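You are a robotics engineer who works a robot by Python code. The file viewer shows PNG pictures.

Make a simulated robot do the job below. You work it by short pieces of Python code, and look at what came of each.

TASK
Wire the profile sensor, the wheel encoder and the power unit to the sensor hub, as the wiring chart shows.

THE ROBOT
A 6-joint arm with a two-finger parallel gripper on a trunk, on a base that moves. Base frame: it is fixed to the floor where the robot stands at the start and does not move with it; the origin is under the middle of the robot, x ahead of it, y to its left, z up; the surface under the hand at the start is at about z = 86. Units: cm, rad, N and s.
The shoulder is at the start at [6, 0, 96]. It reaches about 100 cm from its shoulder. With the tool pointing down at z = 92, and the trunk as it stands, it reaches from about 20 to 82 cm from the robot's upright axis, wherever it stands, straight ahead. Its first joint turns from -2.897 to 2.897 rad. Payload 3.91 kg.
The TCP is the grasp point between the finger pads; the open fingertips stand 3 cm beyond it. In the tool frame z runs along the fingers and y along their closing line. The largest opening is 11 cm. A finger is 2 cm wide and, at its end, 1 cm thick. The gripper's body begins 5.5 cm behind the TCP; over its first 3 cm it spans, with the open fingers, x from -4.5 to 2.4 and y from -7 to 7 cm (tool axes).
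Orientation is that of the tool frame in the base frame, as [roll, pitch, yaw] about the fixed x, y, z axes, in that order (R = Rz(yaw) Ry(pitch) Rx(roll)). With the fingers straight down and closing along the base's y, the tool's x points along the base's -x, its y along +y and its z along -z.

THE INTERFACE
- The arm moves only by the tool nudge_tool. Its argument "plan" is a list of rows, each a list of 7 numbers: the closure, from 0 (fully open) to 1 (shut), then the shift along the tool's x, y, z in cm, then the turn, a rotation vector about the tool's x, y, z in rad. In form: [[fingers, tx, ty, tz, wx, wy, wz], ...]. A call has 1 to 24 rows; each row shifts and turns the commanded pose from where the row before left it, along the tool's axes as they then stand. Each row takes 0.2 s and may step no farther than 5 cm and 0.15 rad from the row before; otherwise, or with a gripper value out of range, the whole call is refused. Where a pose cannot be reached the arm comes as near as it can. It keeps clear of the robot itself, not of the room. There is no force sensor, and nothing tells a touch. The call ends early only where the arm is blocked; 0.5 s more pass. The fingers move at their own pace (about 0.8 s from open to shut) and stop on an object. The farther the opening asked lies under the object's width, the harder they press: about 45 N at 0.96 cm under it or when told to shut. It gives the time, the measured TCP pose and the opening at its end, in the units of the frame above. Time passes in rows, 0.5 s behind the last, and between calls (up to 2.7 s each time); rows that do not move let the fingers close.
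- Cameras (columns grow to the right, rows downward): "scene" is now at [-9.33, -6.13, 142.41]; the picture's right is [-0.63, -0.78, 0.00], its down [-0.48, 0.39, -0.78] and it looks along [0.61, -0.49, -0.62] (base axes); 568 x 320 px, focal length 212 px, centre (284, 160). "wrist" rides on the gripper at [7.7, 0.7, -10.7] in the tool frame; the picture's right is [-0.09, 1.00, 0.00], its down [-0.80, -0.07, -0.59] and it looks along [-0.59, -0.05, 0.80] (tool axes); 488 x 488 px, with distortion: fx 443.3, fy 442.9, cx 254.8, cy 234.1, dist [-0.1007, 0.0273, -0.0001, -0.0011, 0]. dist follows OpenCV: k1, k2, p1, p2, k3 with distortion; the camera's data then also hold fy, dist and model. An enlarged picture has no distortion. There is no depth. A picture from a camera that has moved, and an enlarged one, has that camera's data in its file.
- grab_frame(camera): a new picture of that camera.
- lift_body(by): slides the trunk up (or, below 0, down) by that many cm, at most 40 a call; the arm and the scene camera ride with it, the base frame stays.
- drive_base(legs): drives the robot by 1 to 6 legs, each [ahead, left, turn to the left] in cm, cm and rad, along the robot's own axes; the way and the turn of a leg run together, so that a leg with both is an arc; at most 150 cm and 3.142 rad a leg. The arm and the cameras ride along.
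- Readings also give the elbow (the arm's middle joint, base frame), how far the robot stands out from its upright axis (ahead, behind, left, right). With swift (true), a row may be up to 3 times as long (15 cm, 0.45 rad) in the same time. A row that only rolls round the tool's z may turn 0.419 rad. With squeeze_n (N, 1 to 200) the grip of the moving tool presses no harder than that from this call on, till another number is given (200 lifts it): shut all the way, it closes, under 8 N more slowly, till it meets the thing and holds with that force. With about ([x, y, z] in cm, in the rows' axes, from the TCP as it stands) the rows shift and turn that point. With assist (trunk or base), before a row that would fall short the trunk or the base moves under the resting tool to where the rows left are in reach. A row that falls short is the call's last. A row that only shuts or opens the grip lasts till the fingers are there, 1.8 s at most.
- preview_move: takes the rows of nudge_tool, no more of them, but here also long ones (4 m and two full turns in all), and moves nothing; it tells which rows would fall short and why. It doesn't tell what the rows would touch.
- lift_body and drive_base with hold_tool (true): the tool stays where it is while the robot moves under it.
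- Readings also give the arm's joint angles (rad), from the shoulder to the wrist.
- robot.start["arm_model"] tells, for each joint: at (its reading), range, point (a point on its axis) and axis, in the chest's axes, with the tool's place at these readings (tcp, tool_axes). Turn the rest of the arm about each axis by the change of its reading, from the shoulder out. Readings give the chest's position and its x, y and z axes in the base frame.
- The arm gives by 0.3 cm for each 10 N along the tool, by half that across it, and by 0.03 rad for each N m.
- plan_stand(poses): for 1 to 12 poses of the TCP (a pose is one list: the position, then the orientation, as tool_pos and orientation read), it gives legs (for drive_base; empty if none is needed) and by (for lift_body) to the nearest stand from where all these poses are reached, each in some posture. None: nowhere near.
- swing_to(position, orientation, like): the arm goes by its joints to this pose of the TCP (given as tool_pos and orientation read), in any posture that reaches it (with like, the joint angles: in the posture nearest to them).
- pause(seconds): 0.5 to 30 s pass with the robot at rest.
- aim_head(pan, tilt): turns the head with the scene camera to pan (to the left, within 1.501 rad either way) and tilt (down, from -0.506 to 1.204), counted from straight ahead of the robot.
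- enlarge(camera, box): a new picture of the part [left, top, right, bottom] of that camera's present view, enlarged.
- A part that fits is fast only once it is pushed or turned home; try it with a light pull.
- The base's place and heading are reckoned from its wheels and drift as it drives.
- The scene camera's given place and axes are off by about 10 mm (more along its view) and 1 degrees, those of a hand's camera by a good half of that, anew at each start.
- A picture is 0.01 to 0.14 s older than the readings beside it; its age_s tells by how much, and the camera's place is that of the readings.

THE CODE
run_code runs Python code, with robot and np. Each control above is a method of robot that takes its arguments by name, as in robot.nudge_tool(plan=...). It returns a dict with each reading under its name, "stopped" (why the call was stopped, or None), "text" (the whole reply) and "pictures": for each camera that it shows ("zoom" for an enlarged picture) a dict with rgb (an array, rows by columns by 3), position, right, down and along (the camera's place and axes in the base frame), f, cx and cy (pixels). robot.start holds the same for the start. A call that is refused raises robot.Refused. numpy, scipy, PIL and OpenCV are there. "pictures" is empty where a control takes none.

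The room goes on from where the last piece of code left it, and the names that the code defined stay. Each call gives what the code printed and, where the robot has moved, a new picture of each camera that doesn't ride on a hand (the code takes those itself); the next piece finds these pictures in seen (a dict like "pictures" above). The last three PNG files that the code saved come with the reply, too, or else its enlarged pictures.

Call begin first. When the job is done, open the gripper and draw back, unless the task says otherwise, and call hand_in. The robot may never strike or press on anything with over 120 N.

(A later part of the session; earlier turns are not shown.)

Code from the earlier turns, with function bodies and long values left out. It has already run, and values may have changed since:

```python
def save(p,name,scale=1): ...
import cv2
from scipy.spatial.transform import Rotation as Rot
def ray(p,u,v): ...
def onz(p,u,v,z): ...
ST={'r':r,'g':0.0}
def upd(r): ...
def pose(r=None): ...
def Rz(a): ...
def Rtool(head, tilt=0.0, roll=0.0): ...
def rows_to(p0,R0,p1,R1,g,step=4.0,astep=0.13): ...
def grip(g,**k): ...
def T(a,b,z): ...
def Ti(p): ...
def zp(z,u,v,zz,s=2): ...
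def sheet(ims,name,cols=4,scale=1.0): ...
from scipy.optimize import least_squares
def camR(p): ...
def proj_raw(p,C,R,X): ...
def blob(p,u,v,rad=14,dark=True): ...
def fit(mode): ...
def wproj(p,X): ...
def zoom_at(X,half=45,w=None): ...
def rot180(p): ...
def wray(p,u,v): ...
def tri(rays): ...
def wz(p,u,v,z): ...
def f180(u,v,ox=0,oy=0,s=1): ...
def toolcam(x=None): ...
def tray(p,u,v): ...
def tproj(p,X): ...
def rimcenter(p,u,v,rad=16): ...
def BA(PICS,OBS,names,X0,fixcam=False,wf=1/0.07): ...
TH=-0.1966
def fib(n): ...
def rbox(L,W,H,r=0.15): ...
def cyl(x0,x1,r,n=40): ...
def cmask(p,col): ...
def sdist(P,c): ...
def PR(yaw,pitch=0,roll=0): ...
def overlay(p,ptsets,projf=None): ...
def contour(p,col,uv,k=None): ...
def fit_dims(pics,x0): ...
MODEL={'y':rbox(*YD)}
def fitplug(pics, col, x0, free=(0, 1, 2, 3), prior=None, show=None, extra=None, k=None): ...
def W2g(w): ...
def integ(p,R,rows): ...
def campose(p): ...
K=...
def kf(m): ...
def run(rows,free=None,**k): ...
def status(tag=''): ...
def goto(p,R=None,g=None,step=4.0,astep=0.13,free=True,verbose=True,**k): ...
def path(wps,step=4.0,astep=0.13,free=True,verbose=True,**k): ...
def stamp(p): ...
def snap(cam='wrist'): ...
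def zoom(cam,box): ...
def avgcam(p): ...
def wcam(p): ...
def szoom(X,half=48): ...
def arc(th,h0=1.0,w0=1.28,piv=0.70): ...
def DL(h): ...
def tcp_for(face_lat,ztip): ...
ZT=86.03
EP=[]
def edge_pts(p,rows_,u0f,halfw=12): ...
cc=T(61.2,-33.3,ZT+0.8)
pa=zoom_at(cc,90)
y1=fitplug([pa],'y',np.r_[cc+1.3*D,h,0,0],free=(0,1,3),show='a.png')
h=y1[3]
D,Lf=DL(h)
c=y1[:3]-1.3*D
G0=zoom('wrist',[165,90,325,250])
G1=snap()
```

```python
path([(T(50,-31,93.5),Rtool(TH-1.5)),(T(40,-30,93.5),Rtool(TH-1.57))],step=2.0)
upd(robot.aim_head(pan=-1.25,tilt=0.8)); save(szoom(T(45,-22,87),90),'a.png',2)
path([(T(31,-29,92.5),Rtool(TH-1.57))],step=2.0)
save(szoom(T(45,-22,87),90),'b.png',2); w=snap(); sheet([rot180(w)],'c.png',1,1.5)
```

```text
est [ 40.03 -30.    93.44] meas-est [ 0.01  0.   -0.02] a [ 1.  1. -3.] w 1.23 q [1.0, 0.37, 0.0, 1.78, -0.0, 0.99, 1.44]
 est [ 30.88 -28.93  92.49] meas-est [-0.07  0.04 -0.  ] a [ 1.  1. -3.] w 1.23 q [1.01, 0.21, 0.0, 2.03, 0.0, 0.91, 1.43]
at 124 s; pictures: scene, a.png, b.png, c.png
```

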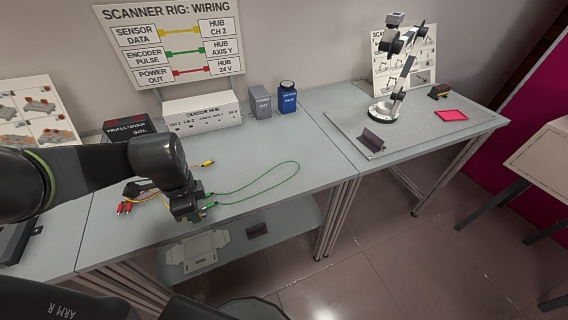

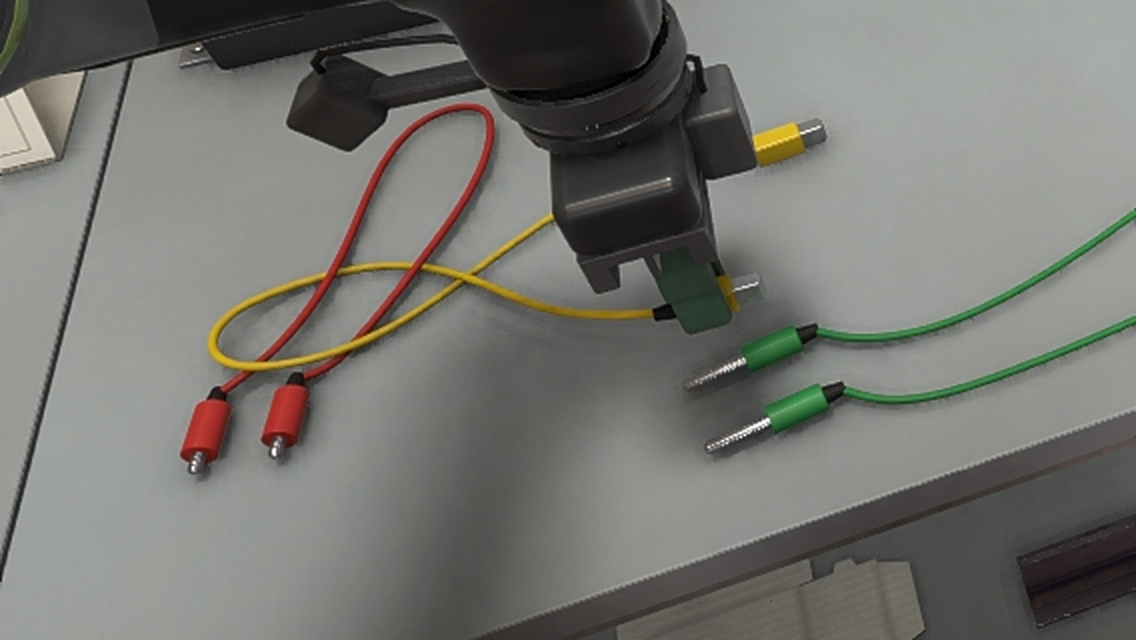

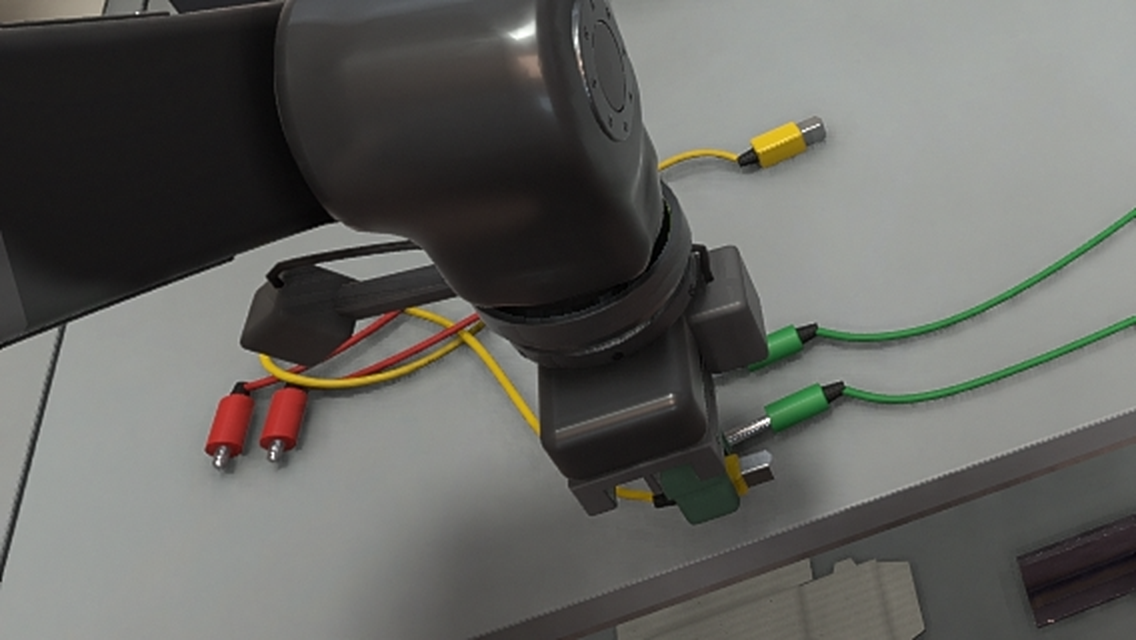

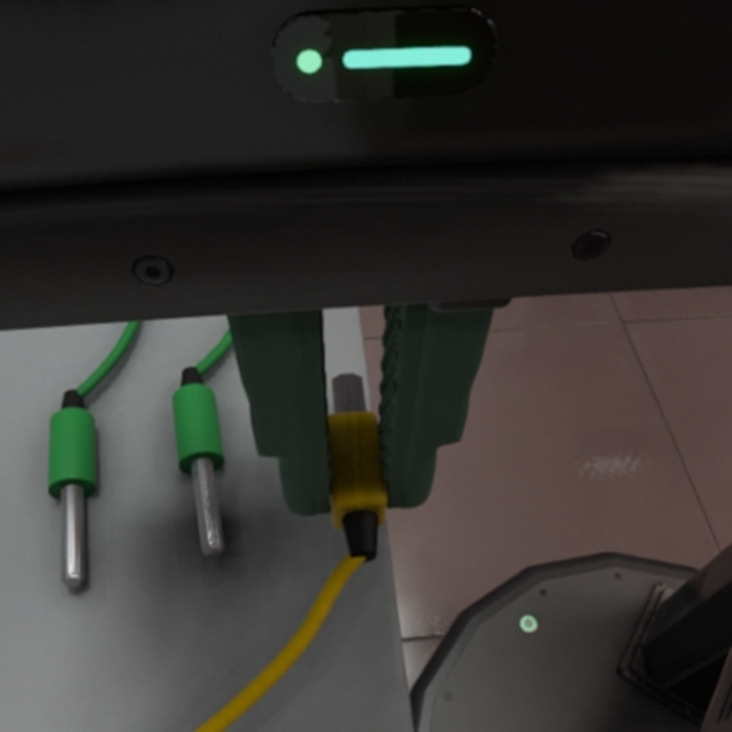

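```python
path([(T(27.5,-25,90.2),None),(T(28,-21,89.9),None),(T(30.05,-22,89.8),None),(T(30.05,-22,89.56),None)],step=1.0)
ims=[rot180(zoom('wrist',[125,10,365,250]))]
grip(W2g(1.7)); run([[ST['g'],0,0,0,0,0,0]]*3); ims.append(rot180(zoom('wrist',[125,10,365,250])))
sheet(ims,'a.png',2,1.4); save(szoom(T(42,-18,87),90),'b.png',2)
```

```text
est [ 30.03 -22.1   89.49] meas-est [-0.01 -0.05 -0.04] a [ 1.  1. -3.] w 1.23 q [0.76, 0.23, 0.0, 2.13, 0.0, 0.79, 1.68]
width 1.7
at 129 s; pictures: scene, a.png, b.png
```

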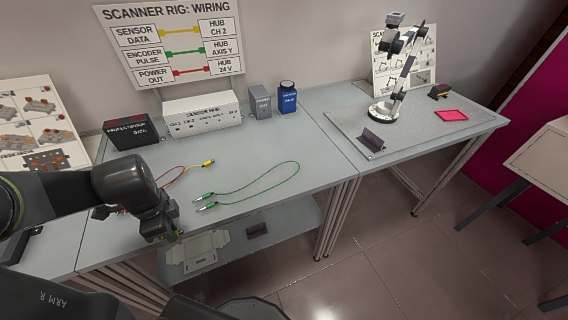

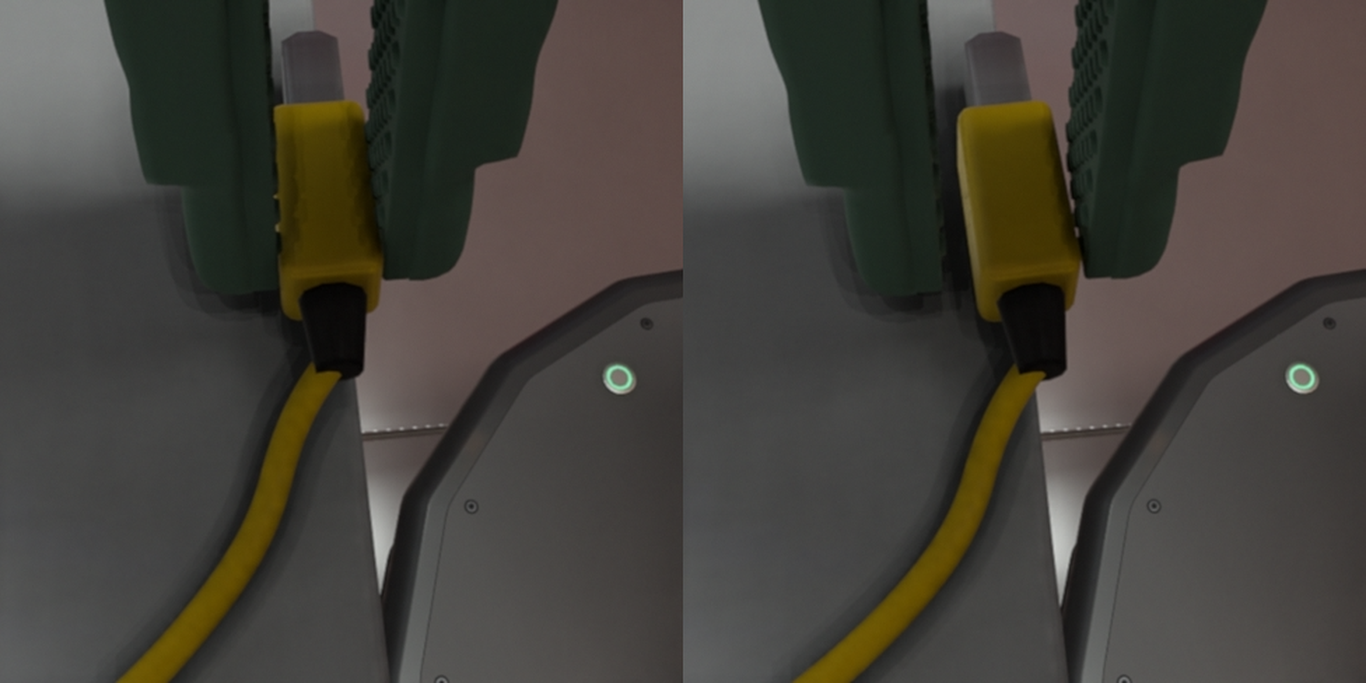

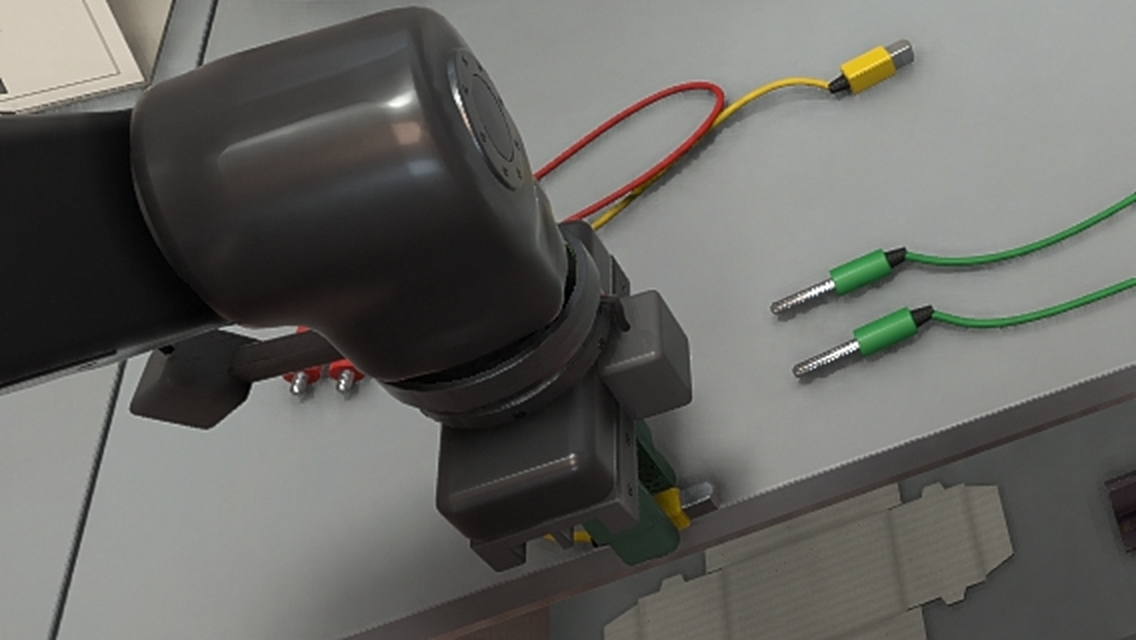

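```python
ims=[]
for wd in (2.1,2.6):
    grip(W2g(wd)); run([[ST['g'],0,0,0,0,0,0]]*3); ims.append(rot180(zoom('wrist',[125,10,365,250])))
sheet(ims,'a.png',2,1.4)
```

```text
width 2.1
width 2.59
at 132 s; pictures: scene, a.png
```

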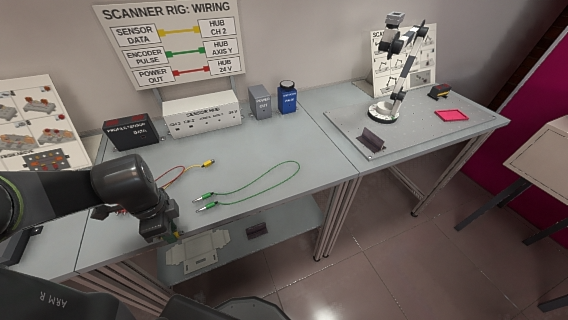

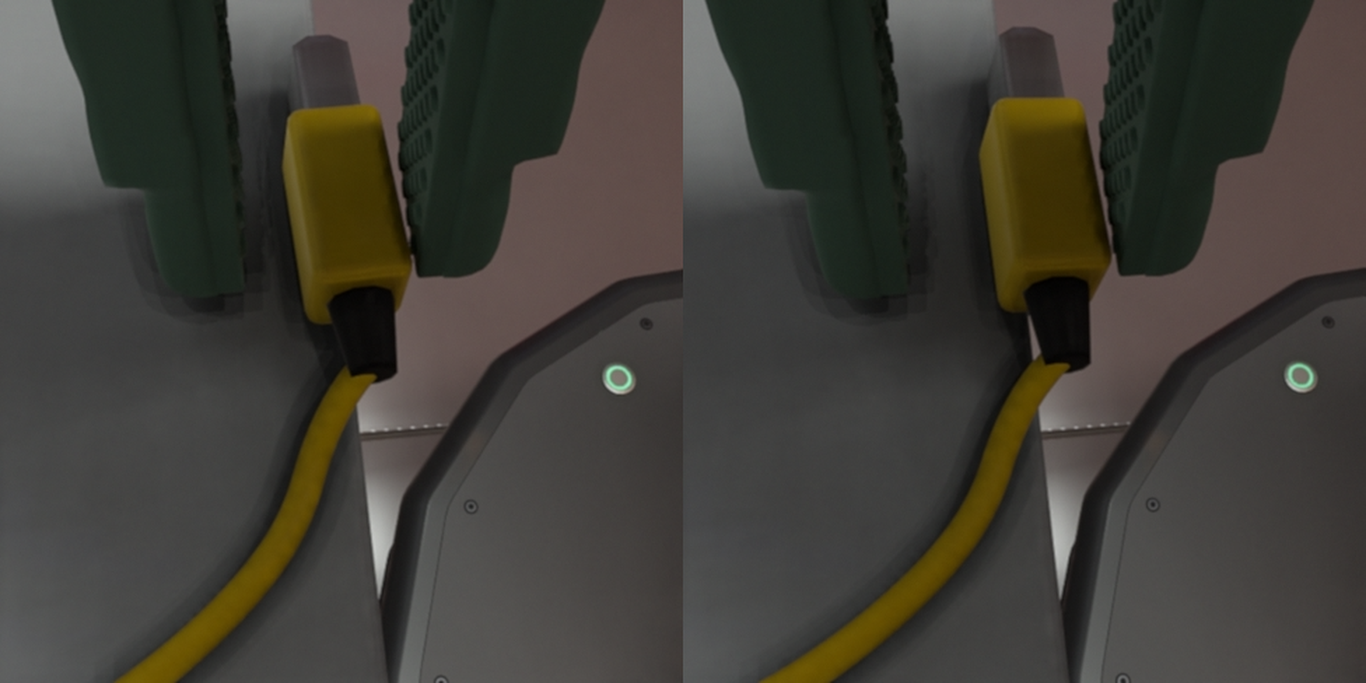

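```python
goto(K['p']+T(-0.1,0,0),verbose=False)
grip(1.0,squeeze_n=15); run([[1,0,0,0,0,0,0]]*2); print(ST['r']['grip_width'])
ims=[rot180(zoom('wrist',[125,10,365,250]))]
goto(K['p']+[0,0,0.4],verbose=False)
goto(T(27.8,-25.5,89.7),Rtool(TH-np.pi/2-0.7),step=1.0,astep=0.1)
ims.append(rot180(snap()))
sheet(ims,'a.png',2,1.4); save(szoom(T(40,-20,87),90),'b.png',2)
```

```text
width 1.22
1.22
 est [ 27.75 -25.47  89.73] meas-est [-0.02  0.01  0.01] a [-6. -2.  1.] w 1.22 q [0.89, 0.19, 0.0, 2.17, -0.01, 0.78, 2.25]
at 138 s; pictures: scene, a.png, b.png
```

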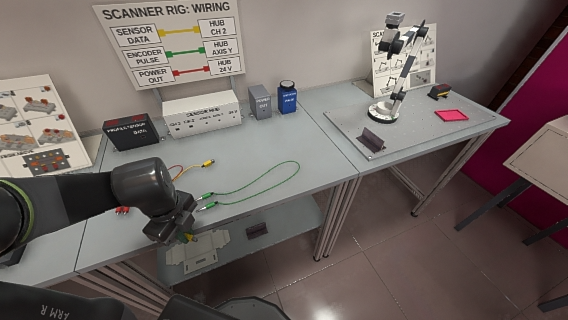

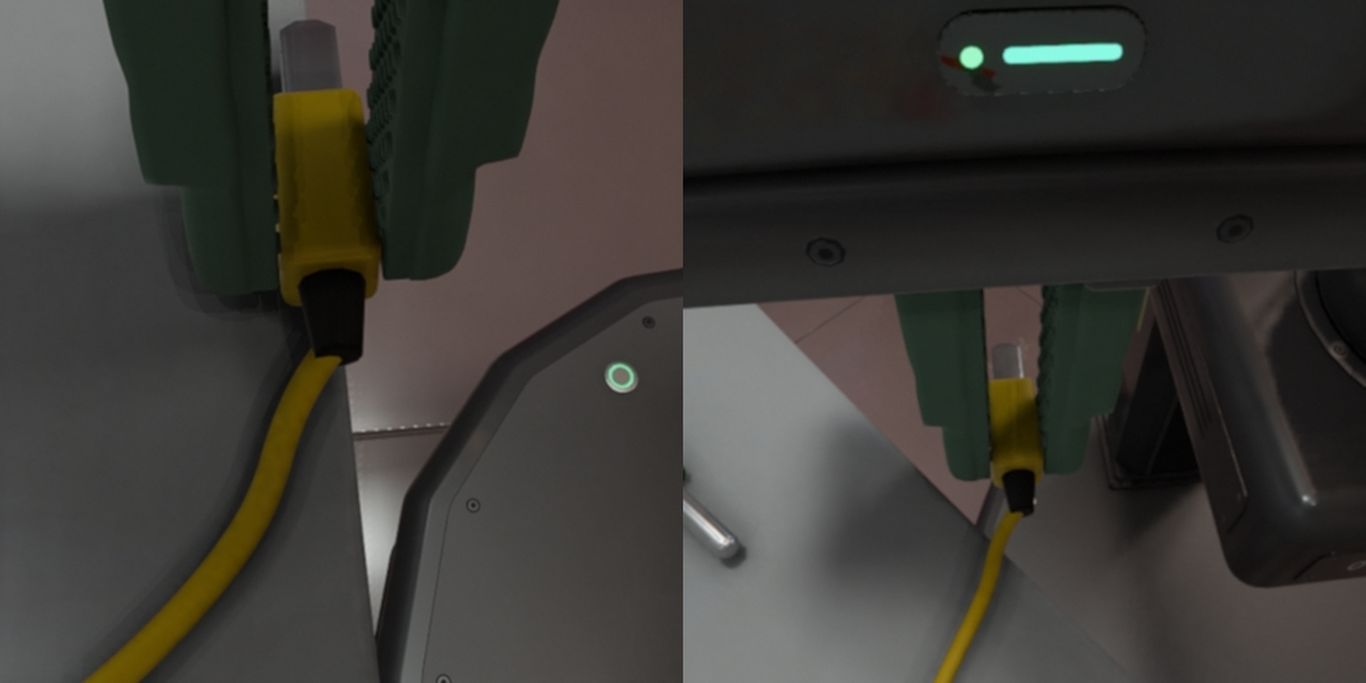

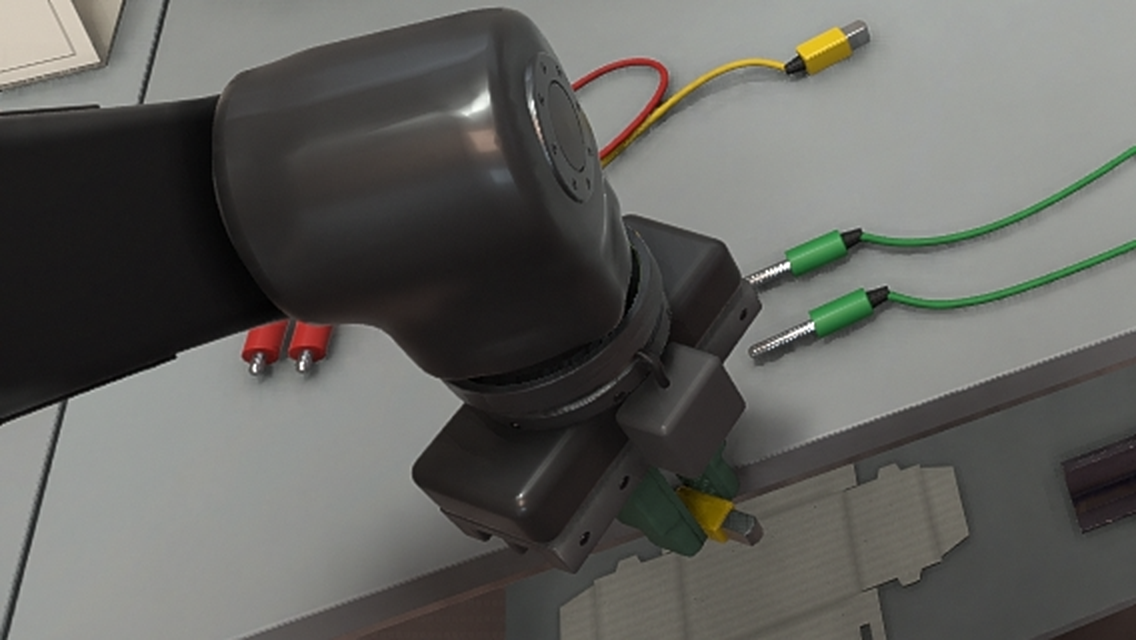

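```python
goto(K['p']+[0,0,-0.45],step=0.3)
ims=[]
for wd in (1.7,2.5,4.0):
    grip(W2g(wd)); run([[ST['g'],0,0,0,0,0,0]]*3); ims.append(rot180(zoom('wrist',[105,0,385,280])))
sheet(ims,'a.png',3,1.0); save(szoom(T(36,-20,87),70),'b.png',2)
```

```text
est [ 27.78 -25.46  89.3 ] meas-est [ 0.04 -0.08  0.  ] a [-4. -0.  2.] w 1.22 q [0.89, 0.2, 0.0, 2.17, -0.01, 0.77, 2.25]
width 1.72
width 2.54
width 4.03
at 143 s; pictures: scene, a.png, b.png
```

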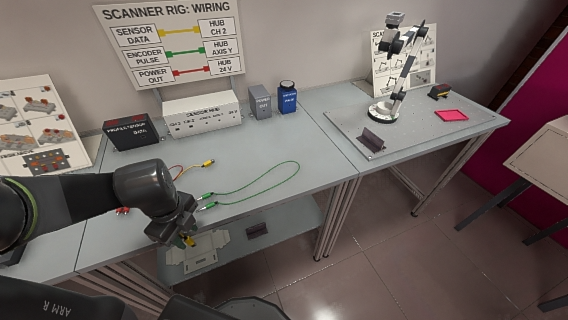

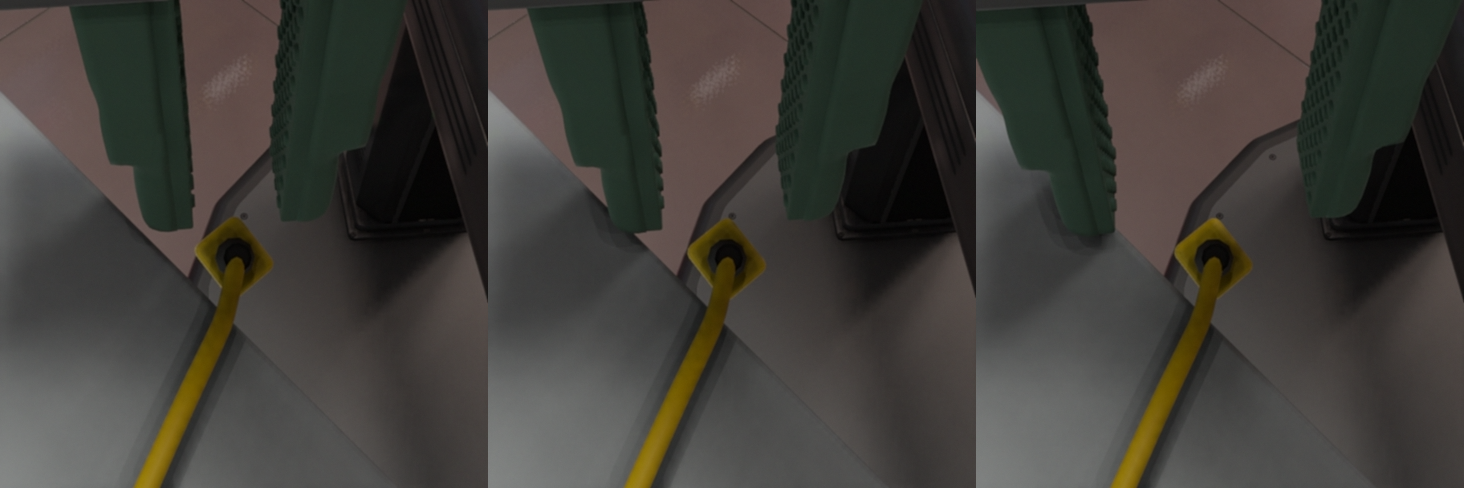

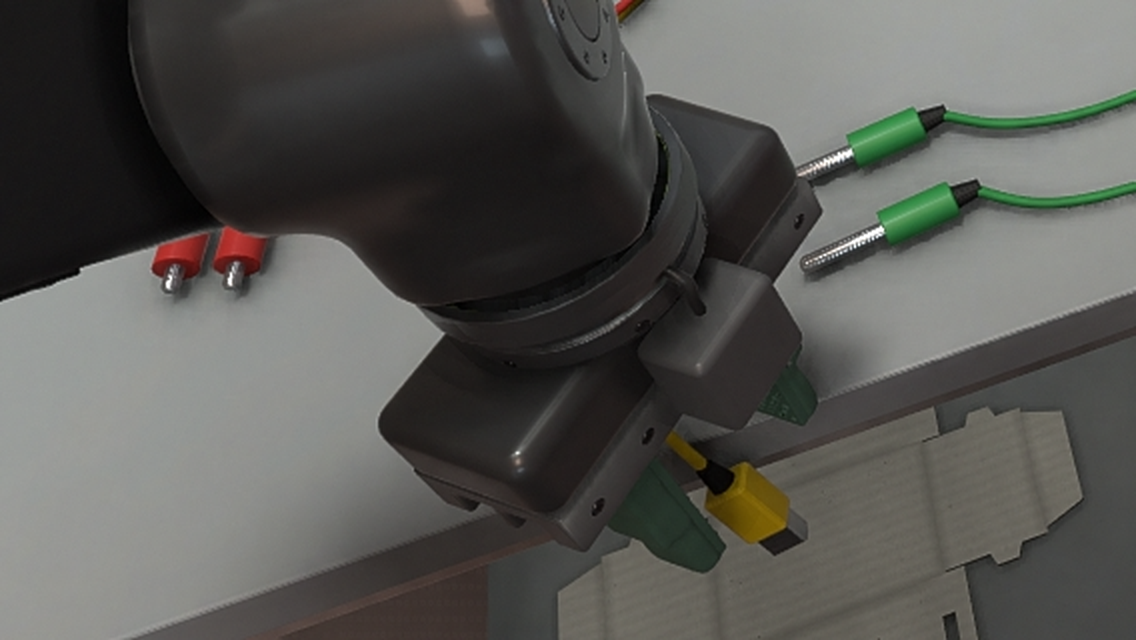

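```python
goto(K['p']+[0,0,4],step=1.5); grip(0.0,squeeze_n=200)
cc=T(28.3,-24.8,84.3); HP=[]
for a,b,z,hh,t in [(28.5,-27,91.5,-1.57,0.2),(26,-24,91,-0.6,0.0),(29,-28,92,0.7,0.0),(28,-26,92,1.57,0.1)]:
    goto(T(a,b,z),Rtool(TH+hh,t)); HP.append(zoom_at(cc,75))
sheet([rot180(p) for p in HP],'a.png',2,1.2)
```

```text
est [ 27.82 -25.49  93.31] meas-est [ 0.03 -0.04  0.06] a [-2. -0.  0.] w 4.03 q [0.89, 0.1, 0.0, 2.11, -0.0, 0.93, 2.25]
width 11.0
 est [ 28.58 -27.01  91.51] meas-est [ 0.03 -0.    0.  ] a [ 4. -5.  4.] w 11.0 q [0.81, 0.16, 0.0, 2.19, -0.27, 0.81, 1.82]
 est [ 25.96 -24.05  90.96] meas-est [-0.01 -0.02 -0.01] a [-1.  1. -1.] w 11.0 q [0.84, 0.1, 0.0, 2.2, -0.0, 0.84, 0.63]
 est [ 29.08 -27.97  91.99] meas-est [ 0.03  0.01 -0.01] a [4. 3. 0.] w 11.0 q [0.99, 0.18, 0.0, 2.08, 0.0, 0.88, -0.83]
 est [ 28.   -26.02  91.98] meas-est [ 0.   -0.01 -0.01] a [ 1. -1.  4.] w 11.0 q [1.0, 0.15, 0.0, 2.09, 0.13, 0.92, -1.78]
at 154 s; pictures: scene, a.png
```

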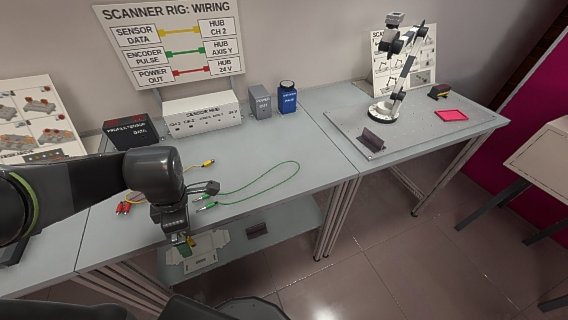

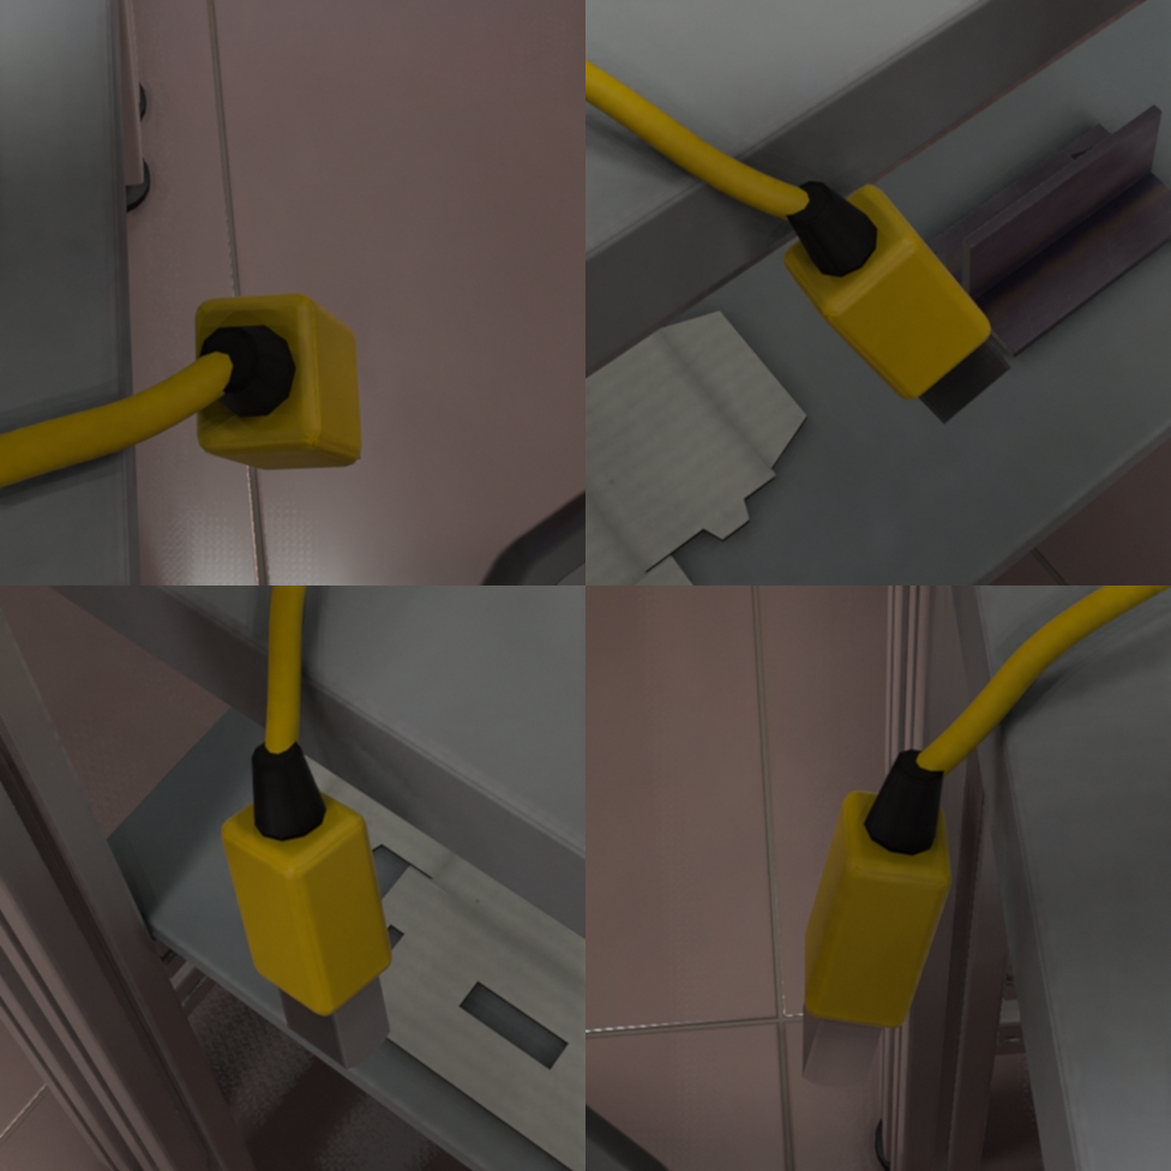

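```python
TIPY=rbox(1.3,0.8,1.18,0.05)+[1.3,0,0]
for r0 in (0.75,-0.75):
    x0=np.r_[T(27.7,-25.3,83.0),TH-2.3,1.05,r0]
    x=fitplug(HP[1:],'y',x0,free=range(6),k=9)
    Rp=PR(*x[3:]); print('f',Ti(Rp[:,0]),'side',Ti(Rp[:,1]),'tall',Ti(Rp[:,2]))
    if abs(Ti(Rp[:,2])[1])>0.7: yh=x
Rp=PR(*yh[3:])
sheet([overlay(p,[yh[:3]+MODEL['y']@Rp.T,yh[:3]+TIPY@Rp.T]) for p in HP],'a.png',2,1.2)
```

```text
plug front [ 27.99 -25.5   82.65] yaw -2.132 pitch 1.125 roll 1.282 med 3.93
f [-0.23 -0.37 -0.9 ] side [-0.22 -0.88  0.41] tall [-0.95  0.29  0.12]
plug front [ 27.96 -25.36  82.62] yaw -2.301 pitch 1.189 roll -0.65 med 1.69
f [-0.25 -0.28 -0.93] side [ 0.97 -0.11 -0.23] tall [-0.04 -0.95  0.3 ]
at 154 s; pictures: a.png
```

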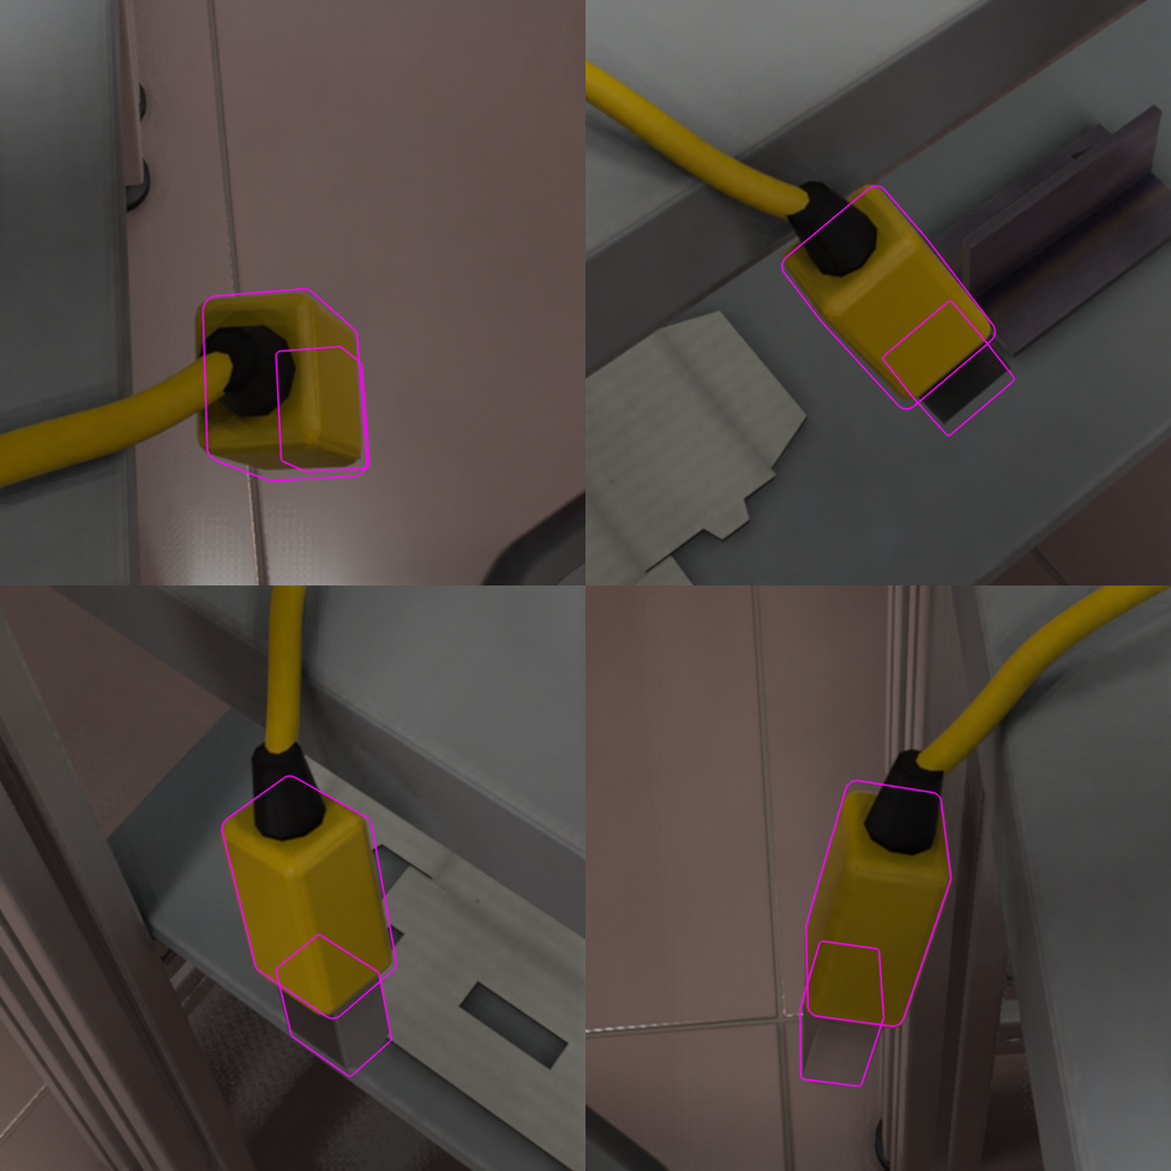

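```python
AM=robot.start['arm_model']; Q0=np.array(AM['at']); RNG=np.array(AM['range']); JI=[0,1,3,4,5,6]
def fk(q,pts=False):
    R=np.eye(3);t=np.zeros(3);P=[]
    for j in JI:
        ax=np.array(AM['axis'][j]);ax=ax/np.linalg.norm(ax);pt=np.array(AM['point'][j]);P.append(R@pt+t)
        Rj=Rot.from_rotvec(ax*(q[j]-Q0[j])).as_matrix(); t=t+R@(pt-Rj@pt); R=R@Rj
    out=R@np.array(AM['tcp'])+t,R@np.array(AM['tool_axes']).T
    return out+(P,) if pts else out
def ik(p,R,q0,chest,head):
    pl=Rz(-head)@(p-chest);Rl=Rz(-head)@R
    def res(y):
        q=np.zeros(7);q[JI]=y;a,b=fk(q); return np.r_[a-pl,30*Rot.from_matrix(b.T@Rl).as_rotvec()]
    s=least_squares(res,np.array(q0)[JI],max_nfev=60); q=np.zeros(7);q[JI]=s.x; return q,np.linalg.norm(s.fun)
r=ST['r']; ch=np.array(r['chest position']); hd=r['robot x, y, heading'][2]
print(ch,hd,ik(*pose(),r['joint angles'],ch,hd),r['joint angles'])
def grasp_pose(x,tau,s=1.45,depth=0.45,side=None):
    Rp=PR(*x[3:]); f=Rp[:,0]; sd=Rp[:,1]*np.sign(Rp[:,1]@T(1,0,0)) if side is None else side
    z=sd*np.cos(tau)+f*np.sin(tau); xx=-f*np.cos(tau)+sd*np.sin(tau)
    R=np.stack([xx,np.cross(z,xx),z],1); tip=x[:3]-s*f+depth*sd
    return tip-3*z,R
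gp,gR=grasp_pose(yh,0.3)
print(Ti(gp),Rz(-TH)@gR)
for a0 in (-25,-35,-45):
  for b0 in (-23,-10,0,10):
    for dz in (0,-20):
        chs=T(a0,b0,96+dz); best=None
        for q4,q5,q6 in [(0,0.5,2.8),(-1,0.7,3),(1,0.7,2),(0,-0.5,2.8),(2,0.7,0.5),(-2,0.7,-1),(-1,-0.7,3),(1,-0.7,2)]:
            q,e=ik(gp,gR,[0.9,0.3,0,1.8,q4,q5,q6],chs,hd)
            m=min((q-RNG[:,0])[JI].min(),(RNG[:,1]-q)[JI].min())
            if e<0.05 and m>0 and (best is None or not any(np.allclose(q,b_,atol=0.02) for b_ in best)):
                best=(best or [])+[q]; print(a0,b0,dz,q,round(m,2))
```

```text
[ -5.46 -22.21  95.95] 0.67 (array([ 1.  ,  0.15,  0.  ,  2.09,  0.13,  0.92, -1.78]), np.float64(2.021990148262849e-10)) [0.998, 0.15, 0.0, 2.087, 0.126, 0.922, -1.784]
[ 26.2  -24.44  85.33] [[ 0.52 -0.04  0.85]
 [ 0.23 -0.95 -0.19]
 [ 0.82  0.3  -0.49]]
-25 -23 0 [ 0.74  0.71  0.    2.08  0.46 -0.73  2.62] 0.39
-25 -10 0 [ 1.14  0.75  0.    2.07 -0.07 -0.73  2.82] 0.18
-25 -10 0 [ 1.49  0.73  0.    1.95  2.54  0.65 -0.05] 0.33
-25 -10 -20 [1.2  0.22 0.   1.78 0.84 0.14 1.91] 0.88
-25 0 0 [ 1.41  0.8   0.    1.96 -0.45 -0.71  2.98] 0.02
-25 0 0 [1.66 0.76 0.   1.75 2.14 0.59 0.26] 0.72
-25 0 -20 [1.49 0.33 0.   1.61 1.11 0.39 1.51] 1.05
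-25 0 -20 [ 1.5   0.37  0.    1.91 -1.18 -0.39 -2.55] 0.45
-25 10 0 [1.76 0.83 0.   1.52 1.8  0.6  0.57] 1.06
-25 10 -20 [1.67 0.47 0.   1.41 1.1  0.57 1.46] 1.2
-25 10 -20 [ 1.72  0.51  0.    1.71 -1.5  -0.55 -2.35] 0.66
-35 -23 0 [ 0.78  0.78  0.    1.78  0.56 -0.52  2.45] 0.55
-35 -23 -20 [ 1.08  0.36  0.    1.69  2.86 -0.03 -0.06] 0.0
-35 -10 0 [ 1.07  0.82  0.    1.78  0.02 -0.52  2.78] 0.22
-35 -10 0 [1.36 0.81 0.   1.7  2.6  0.47 0.01] 0.27
-35 0 0 [1.5  0.85 0.   1.51 2.12 0.42 0.42] 0.74
-35 0 -20 [1.34 0.49 0.   1.4  0.84 0.29 1.85] 1.15
-35 0 -20 [ 1.38  0.53  0.    1.67 -1.21 -0.27 -2.44] 0.56
-35 10 0 [1.61 0.92 0.   1.29 1.71 0.45 0.79] 1.14
-35 10 -20 [1.51 0.61 0.   1.21 0.91 0.47 1.72] 1.17
-35 10 -20 [ 1.59  0.65  0.    1.49 -1.58 -0.43 -2.17] 0.83
-45 -23 0 [ 0.82  0.89  0.    1.44  0.81 -0.32  2.14] 0.86
-45 -23 -20 [ 1.03  0.56  0.    1.38  2.81 -0.15  0.01] 0.05
-45 -23 -20 [ 0.98  0.58  0.    1.57 -2.18  0.11 -1.26] 0.69
-45 -10 0 [ 1.04  0.93  0.    1.46  0.14 -0.31  2.68] 0.32
-45 -10 0 [1.26 0.92 0.   1.39 2.53 0.27 0.16] 0.33
-45 0 0 [1.36 0.96 0.   1.21 1.83 0.25 0.82] 1.03
-45 0 -20 [1.23 0.68 0.   1.17 0.47 0.27 2.27] 0.74
-45 0 -20 [ 1.33  0.7   0.    1.39 -1.57 -0.21 -2.04] 0.96
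-45 10 0 [1.46 1.04 0.   1.02 1.4  0.33 1.21] 0.98
-45 10 0 [ 1.41  1.07  0.    1.28 -0.86 -0.37 -2.83] 0.17
-45 10 -20 [1.39 0.78 0.   0.95 0.65 0.45 2.04] 0.92
-45 10 -20 [ 1.51  0.81  0.    1.19 -1.88 -0.39 -1.81] 0.98
at 154 s; pictures: none, as the robot has not moved
```

```python
def reset_est():
    K['p'],K['R']=pose(); K['P']=0.065**2; K['fresh']=True; K['free']=True
def drive_to(a,b,head=None,hold=False):
    x,y,hd=ST['r']['robot x, y, heading']; d=Rz(-hd)@(T(a,b,0)-[x,y,0]); legs=[[float(d[0]),float(d[1]),0.0]]
    if head is not None and abs(head-hd)>0.02: legs.append([0,0,float(head-hd)])
    r=upd(robot.drive_base(legs=legs,hold_tool=True) if hold else robot.drive_base(legs=legs))
    x,y,hd=r['robot x, y, heading']; print('base',Ti([x,y,0]),hd,'stopped',r['stopped']); reset_est(); status(); return r
def lift(by,hold=True):
    r=upd(robot.lift_body(by=by,hold_tool=hold)); print('chest',r['chest position'],r['stopped']); reset_est(); status(); return r
def simpath(wps,q=None):
    r=ST['r']; ch=np.array(r['chest position']); hd=r['robot x, y, heading'][2]; q=np.array(r['joint angles']) if q is None else q
    p0,R0=K['p'],K['R']; mm=9;mq5=9;dq=0
    for p,R in wps:
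        R=R0 if R is None else R
        for row in rows_to(p0,R0,p,R,0):
            p0,R0=integ(p0,R0,[row]); qn,e=ik(p0,R0,q,ch,hd); dq=max(dq,np.abs(qn-q).max()); q=qn
            mm=min(mm,(q-RNG[:,0])[JI].min(),(RNG[:,1]-q)[JI].min(),-e if e>0.05 else 9); mq5=min(mq5,abs(q[5]))
        print(' q',q,'margin',round(mm,2),'min|q5|',round(mq5,2),'max step',round(dq,2))
path([(T(34,-26,103),Rtool(TH+0.2)),(T(38,-26,105),Rtool(TH-1.3))])
drive_to(-24,8)
lift(-17)
upd(robot.aim_head(pan=-1.45,tilt=0.6))
pre=gp-7*gR[:,2]
simpath([(T(18,-20,100),Rtool(TH-2.2)),(pre+[0,0,6],gR),(pre,gR),(gp,gR)])
```

```text
est [ 37.97 -25.9  105.09] meas-est [-0.01  0.04  0.03] a [-3. -0.  1.] w 11.0 q [0.9, 0.16, 0.0, 1.66, -0.0, 1.32, 1.27]
base [-24.73   8.29   0.  ] 0.668 stopped None
 est [ 14.61   5.02 105.07] meas-est [0. 0. 0.] a [0. 0. 0.] w 11.0 q [0.9, 0.15, 0.0, 1.66, -0.0, 1.32, 1.27]
chest [-22.39, 12.91, 79.05] None
 est [ 14.42   5.2  105.14] meas-est [0. 0. 0.] a [0. 0. 0.] w 11.0 q [0.9, 0.09, 0.0, 1.25, -0.0, 1.8, 1.26]
 q [ 1.44  0.44  0.    0.98 -0.    1.72  1.62] margin 0.23 min|q5| 1.72 max step 0.1
 q [1.71 0.26 0.   1.51 0.98 0.67 1.59] margin 0.23 min|q5| 0.67 max step 0.16
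 q [1.74 0.34 0.   1.58 1.17 0.62 1.34] margin 0.23 min|q5| 0.62 max step 0.16
 q [1.66 0.48 0.   1.49 1.23 0.53 1.31] margin 0.23 min|q5| 0.53 max step 0.16
at 165 s; pictures: scene
```

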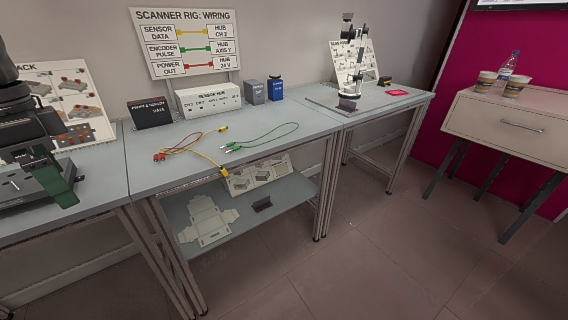

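```python
path([(T(18,-20,100),Rtool(TH-2.2)),(pre+[0,0,6],gR),(pre,gR)])
cc=yh[:3]-1.3*PR(*yh[3:])[:,0]; HP=[]
for dx,dy,dz in [(0,0,0),(-2,3,2),(-2,-3,2),(1.5,0,1)]:
    goto(pre+gR@[dx,dy,dz],gR); HP.append(zoom_at(cc,70))
sheet([rot180(p) for p in HP],'a.png',2,1.0); save(szoom(cc,60),'b.png',1.5)
```

```text
est [ 20.2  -23.06  88.61] meas-est [-0.01  0.01 -0.04] a [-3. -4. -3.] w 11.0 q [1.74, 0.34, 0.0, 1.58, 1.18, 0.61, 1.33]
 est [ 20.36 -23.18  88.78] meas-est [ 0.15 -0.09  0.03] a [-3. -4. -3.] w 11.0 q [1.74, 0.34, 0.0, 1.58, 1.17, 0.61, 1.34]
 est [ 20.74 -26.85  87.09] meas-est [-0.05 -0.06  0.1 ] a [-3. -2. -3.] w 11.0 q [1.79, 0.43, 0.0, 1.51, 1.21, 0.65, 1.28]
 est [ 20.97 -21.09  85.26] meas-est [-0.06  0.    0.01] a [-3. -2. -4.] w 11.0 q [1.72, 0.37, 0.0, 1.65, 1.32, 0.56, 1.18]
 est [ 21.91 -23.    89.51] meas-est [ 0.03 -0.07  0.03] a [ 2. -1. -0.] w 11.0 q [1.7, 0.34, 0.0, 1.55, 1.13, 0.59, 1.41]
at 173 s; pictures: scene, a.png, b.png
```

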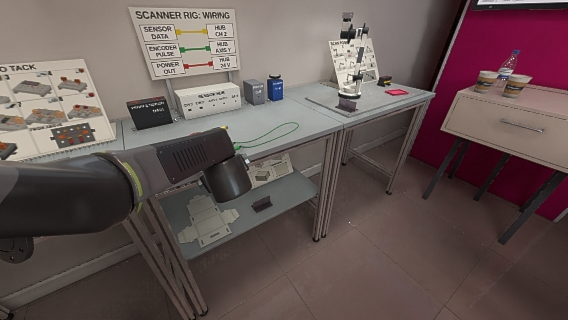

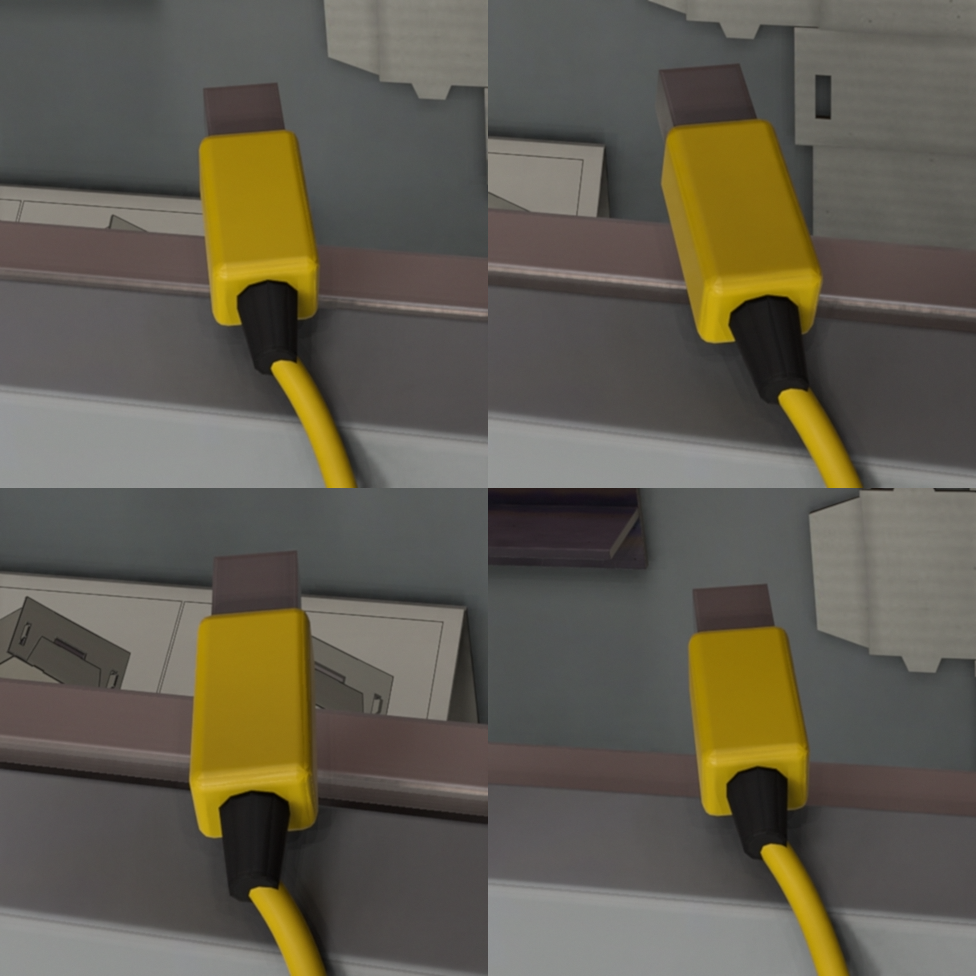

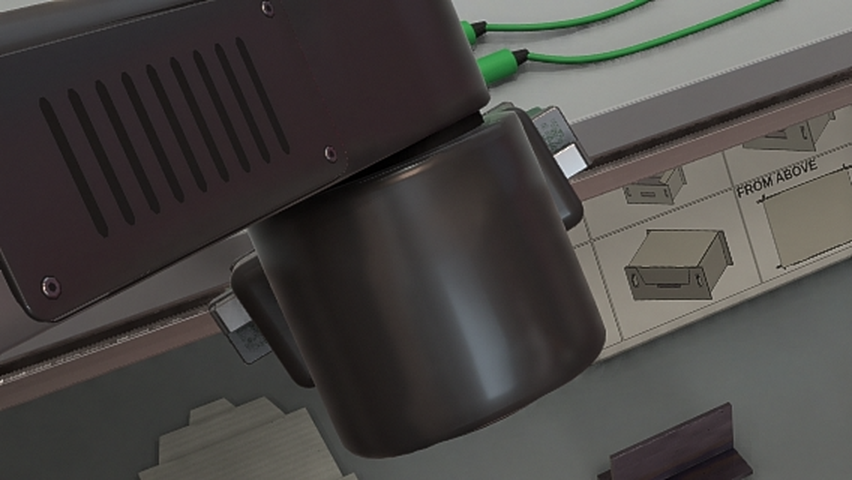

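```python
yh2=fitplug(HP,'y',yh,free=range(6),k=9)
tipuv=[[(204,88),(277,83)],[(659,69),(740,64)],[(215,557),(297,551)],[(693,589),(766,584)]]
offs=[(0,0),(488,0),(0,488),(488,488)]
cs=[contour(p,'y',wproj(p,cc)[0],9) for p in HP]; cams=[wcam(p) for p in HP]
def res(x):
    Rp=PR(*x[3:6]); X=x[:3]+rbox(*x[6:10])@Rp.T; out=[]
    for i,(p,cm,c_) in enumerate(zip(HP,cams,cs)):
        C=cm[0]+x[12+3*i:15+3*i]
        out.append(sdist(proj_raw(p,C,cm[1],X),c_)*np.sqrt(30/len(c_)))
        Tp=x[:3]+np.array([[x[10],-0.25,x[11]/2],[x[10],-0.25,-x[11]/2]])@Rp.T
        out.append((proj_raw(p,C,cm[1],Tp)-np.array([f180(*uv,*offs[i]) for uv in tipuv[i]])).ravel())
    out.append(x[12:]/0.03); return np.concatenate(out)
s=least_squares(res,np.r_[yh2,2.55,1.22,1.56,0.17,1.2,1.18,np.zeros(12)],loss='soft_l1',f_scale=2); print(Ti(s.x[:3]),s.x[3:],np.median(np.abs(s.fun)))
Rp=PR(*s.x[3:6]); print('f',Ti(Rp[:,0]),'side',Ti(Rp[:,1]),'tall',Ti(Rp[:,2]))
sheet([overlay(p,[s.x[:3]+rbox(*s.x[6:10])@Rp.T]) for p in HP],'a.png',2,1.2)
```

```text
plug front [ 27.81 -25.18  82.58] yaw -2.301 pitch 1.175 roll -0.668 med 1.95
[ 27.65 -25.14  82.78] [-2.52  1.16 -0.64  2.59  1.28  1.47  0.2   1.16  1.14  0.04 -0.03  0.04  0.01  0.04 -0.03 -0.02  0.04 -0.01 -0.03 -0.05  0.01] 0.21924646693005861
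f [-0.27 -0.29 -0.92] side [ 0.96 -0.15 -0.24] tall [-0.07 -0.94  0.32]
at 173 s; pictures: a.png
```

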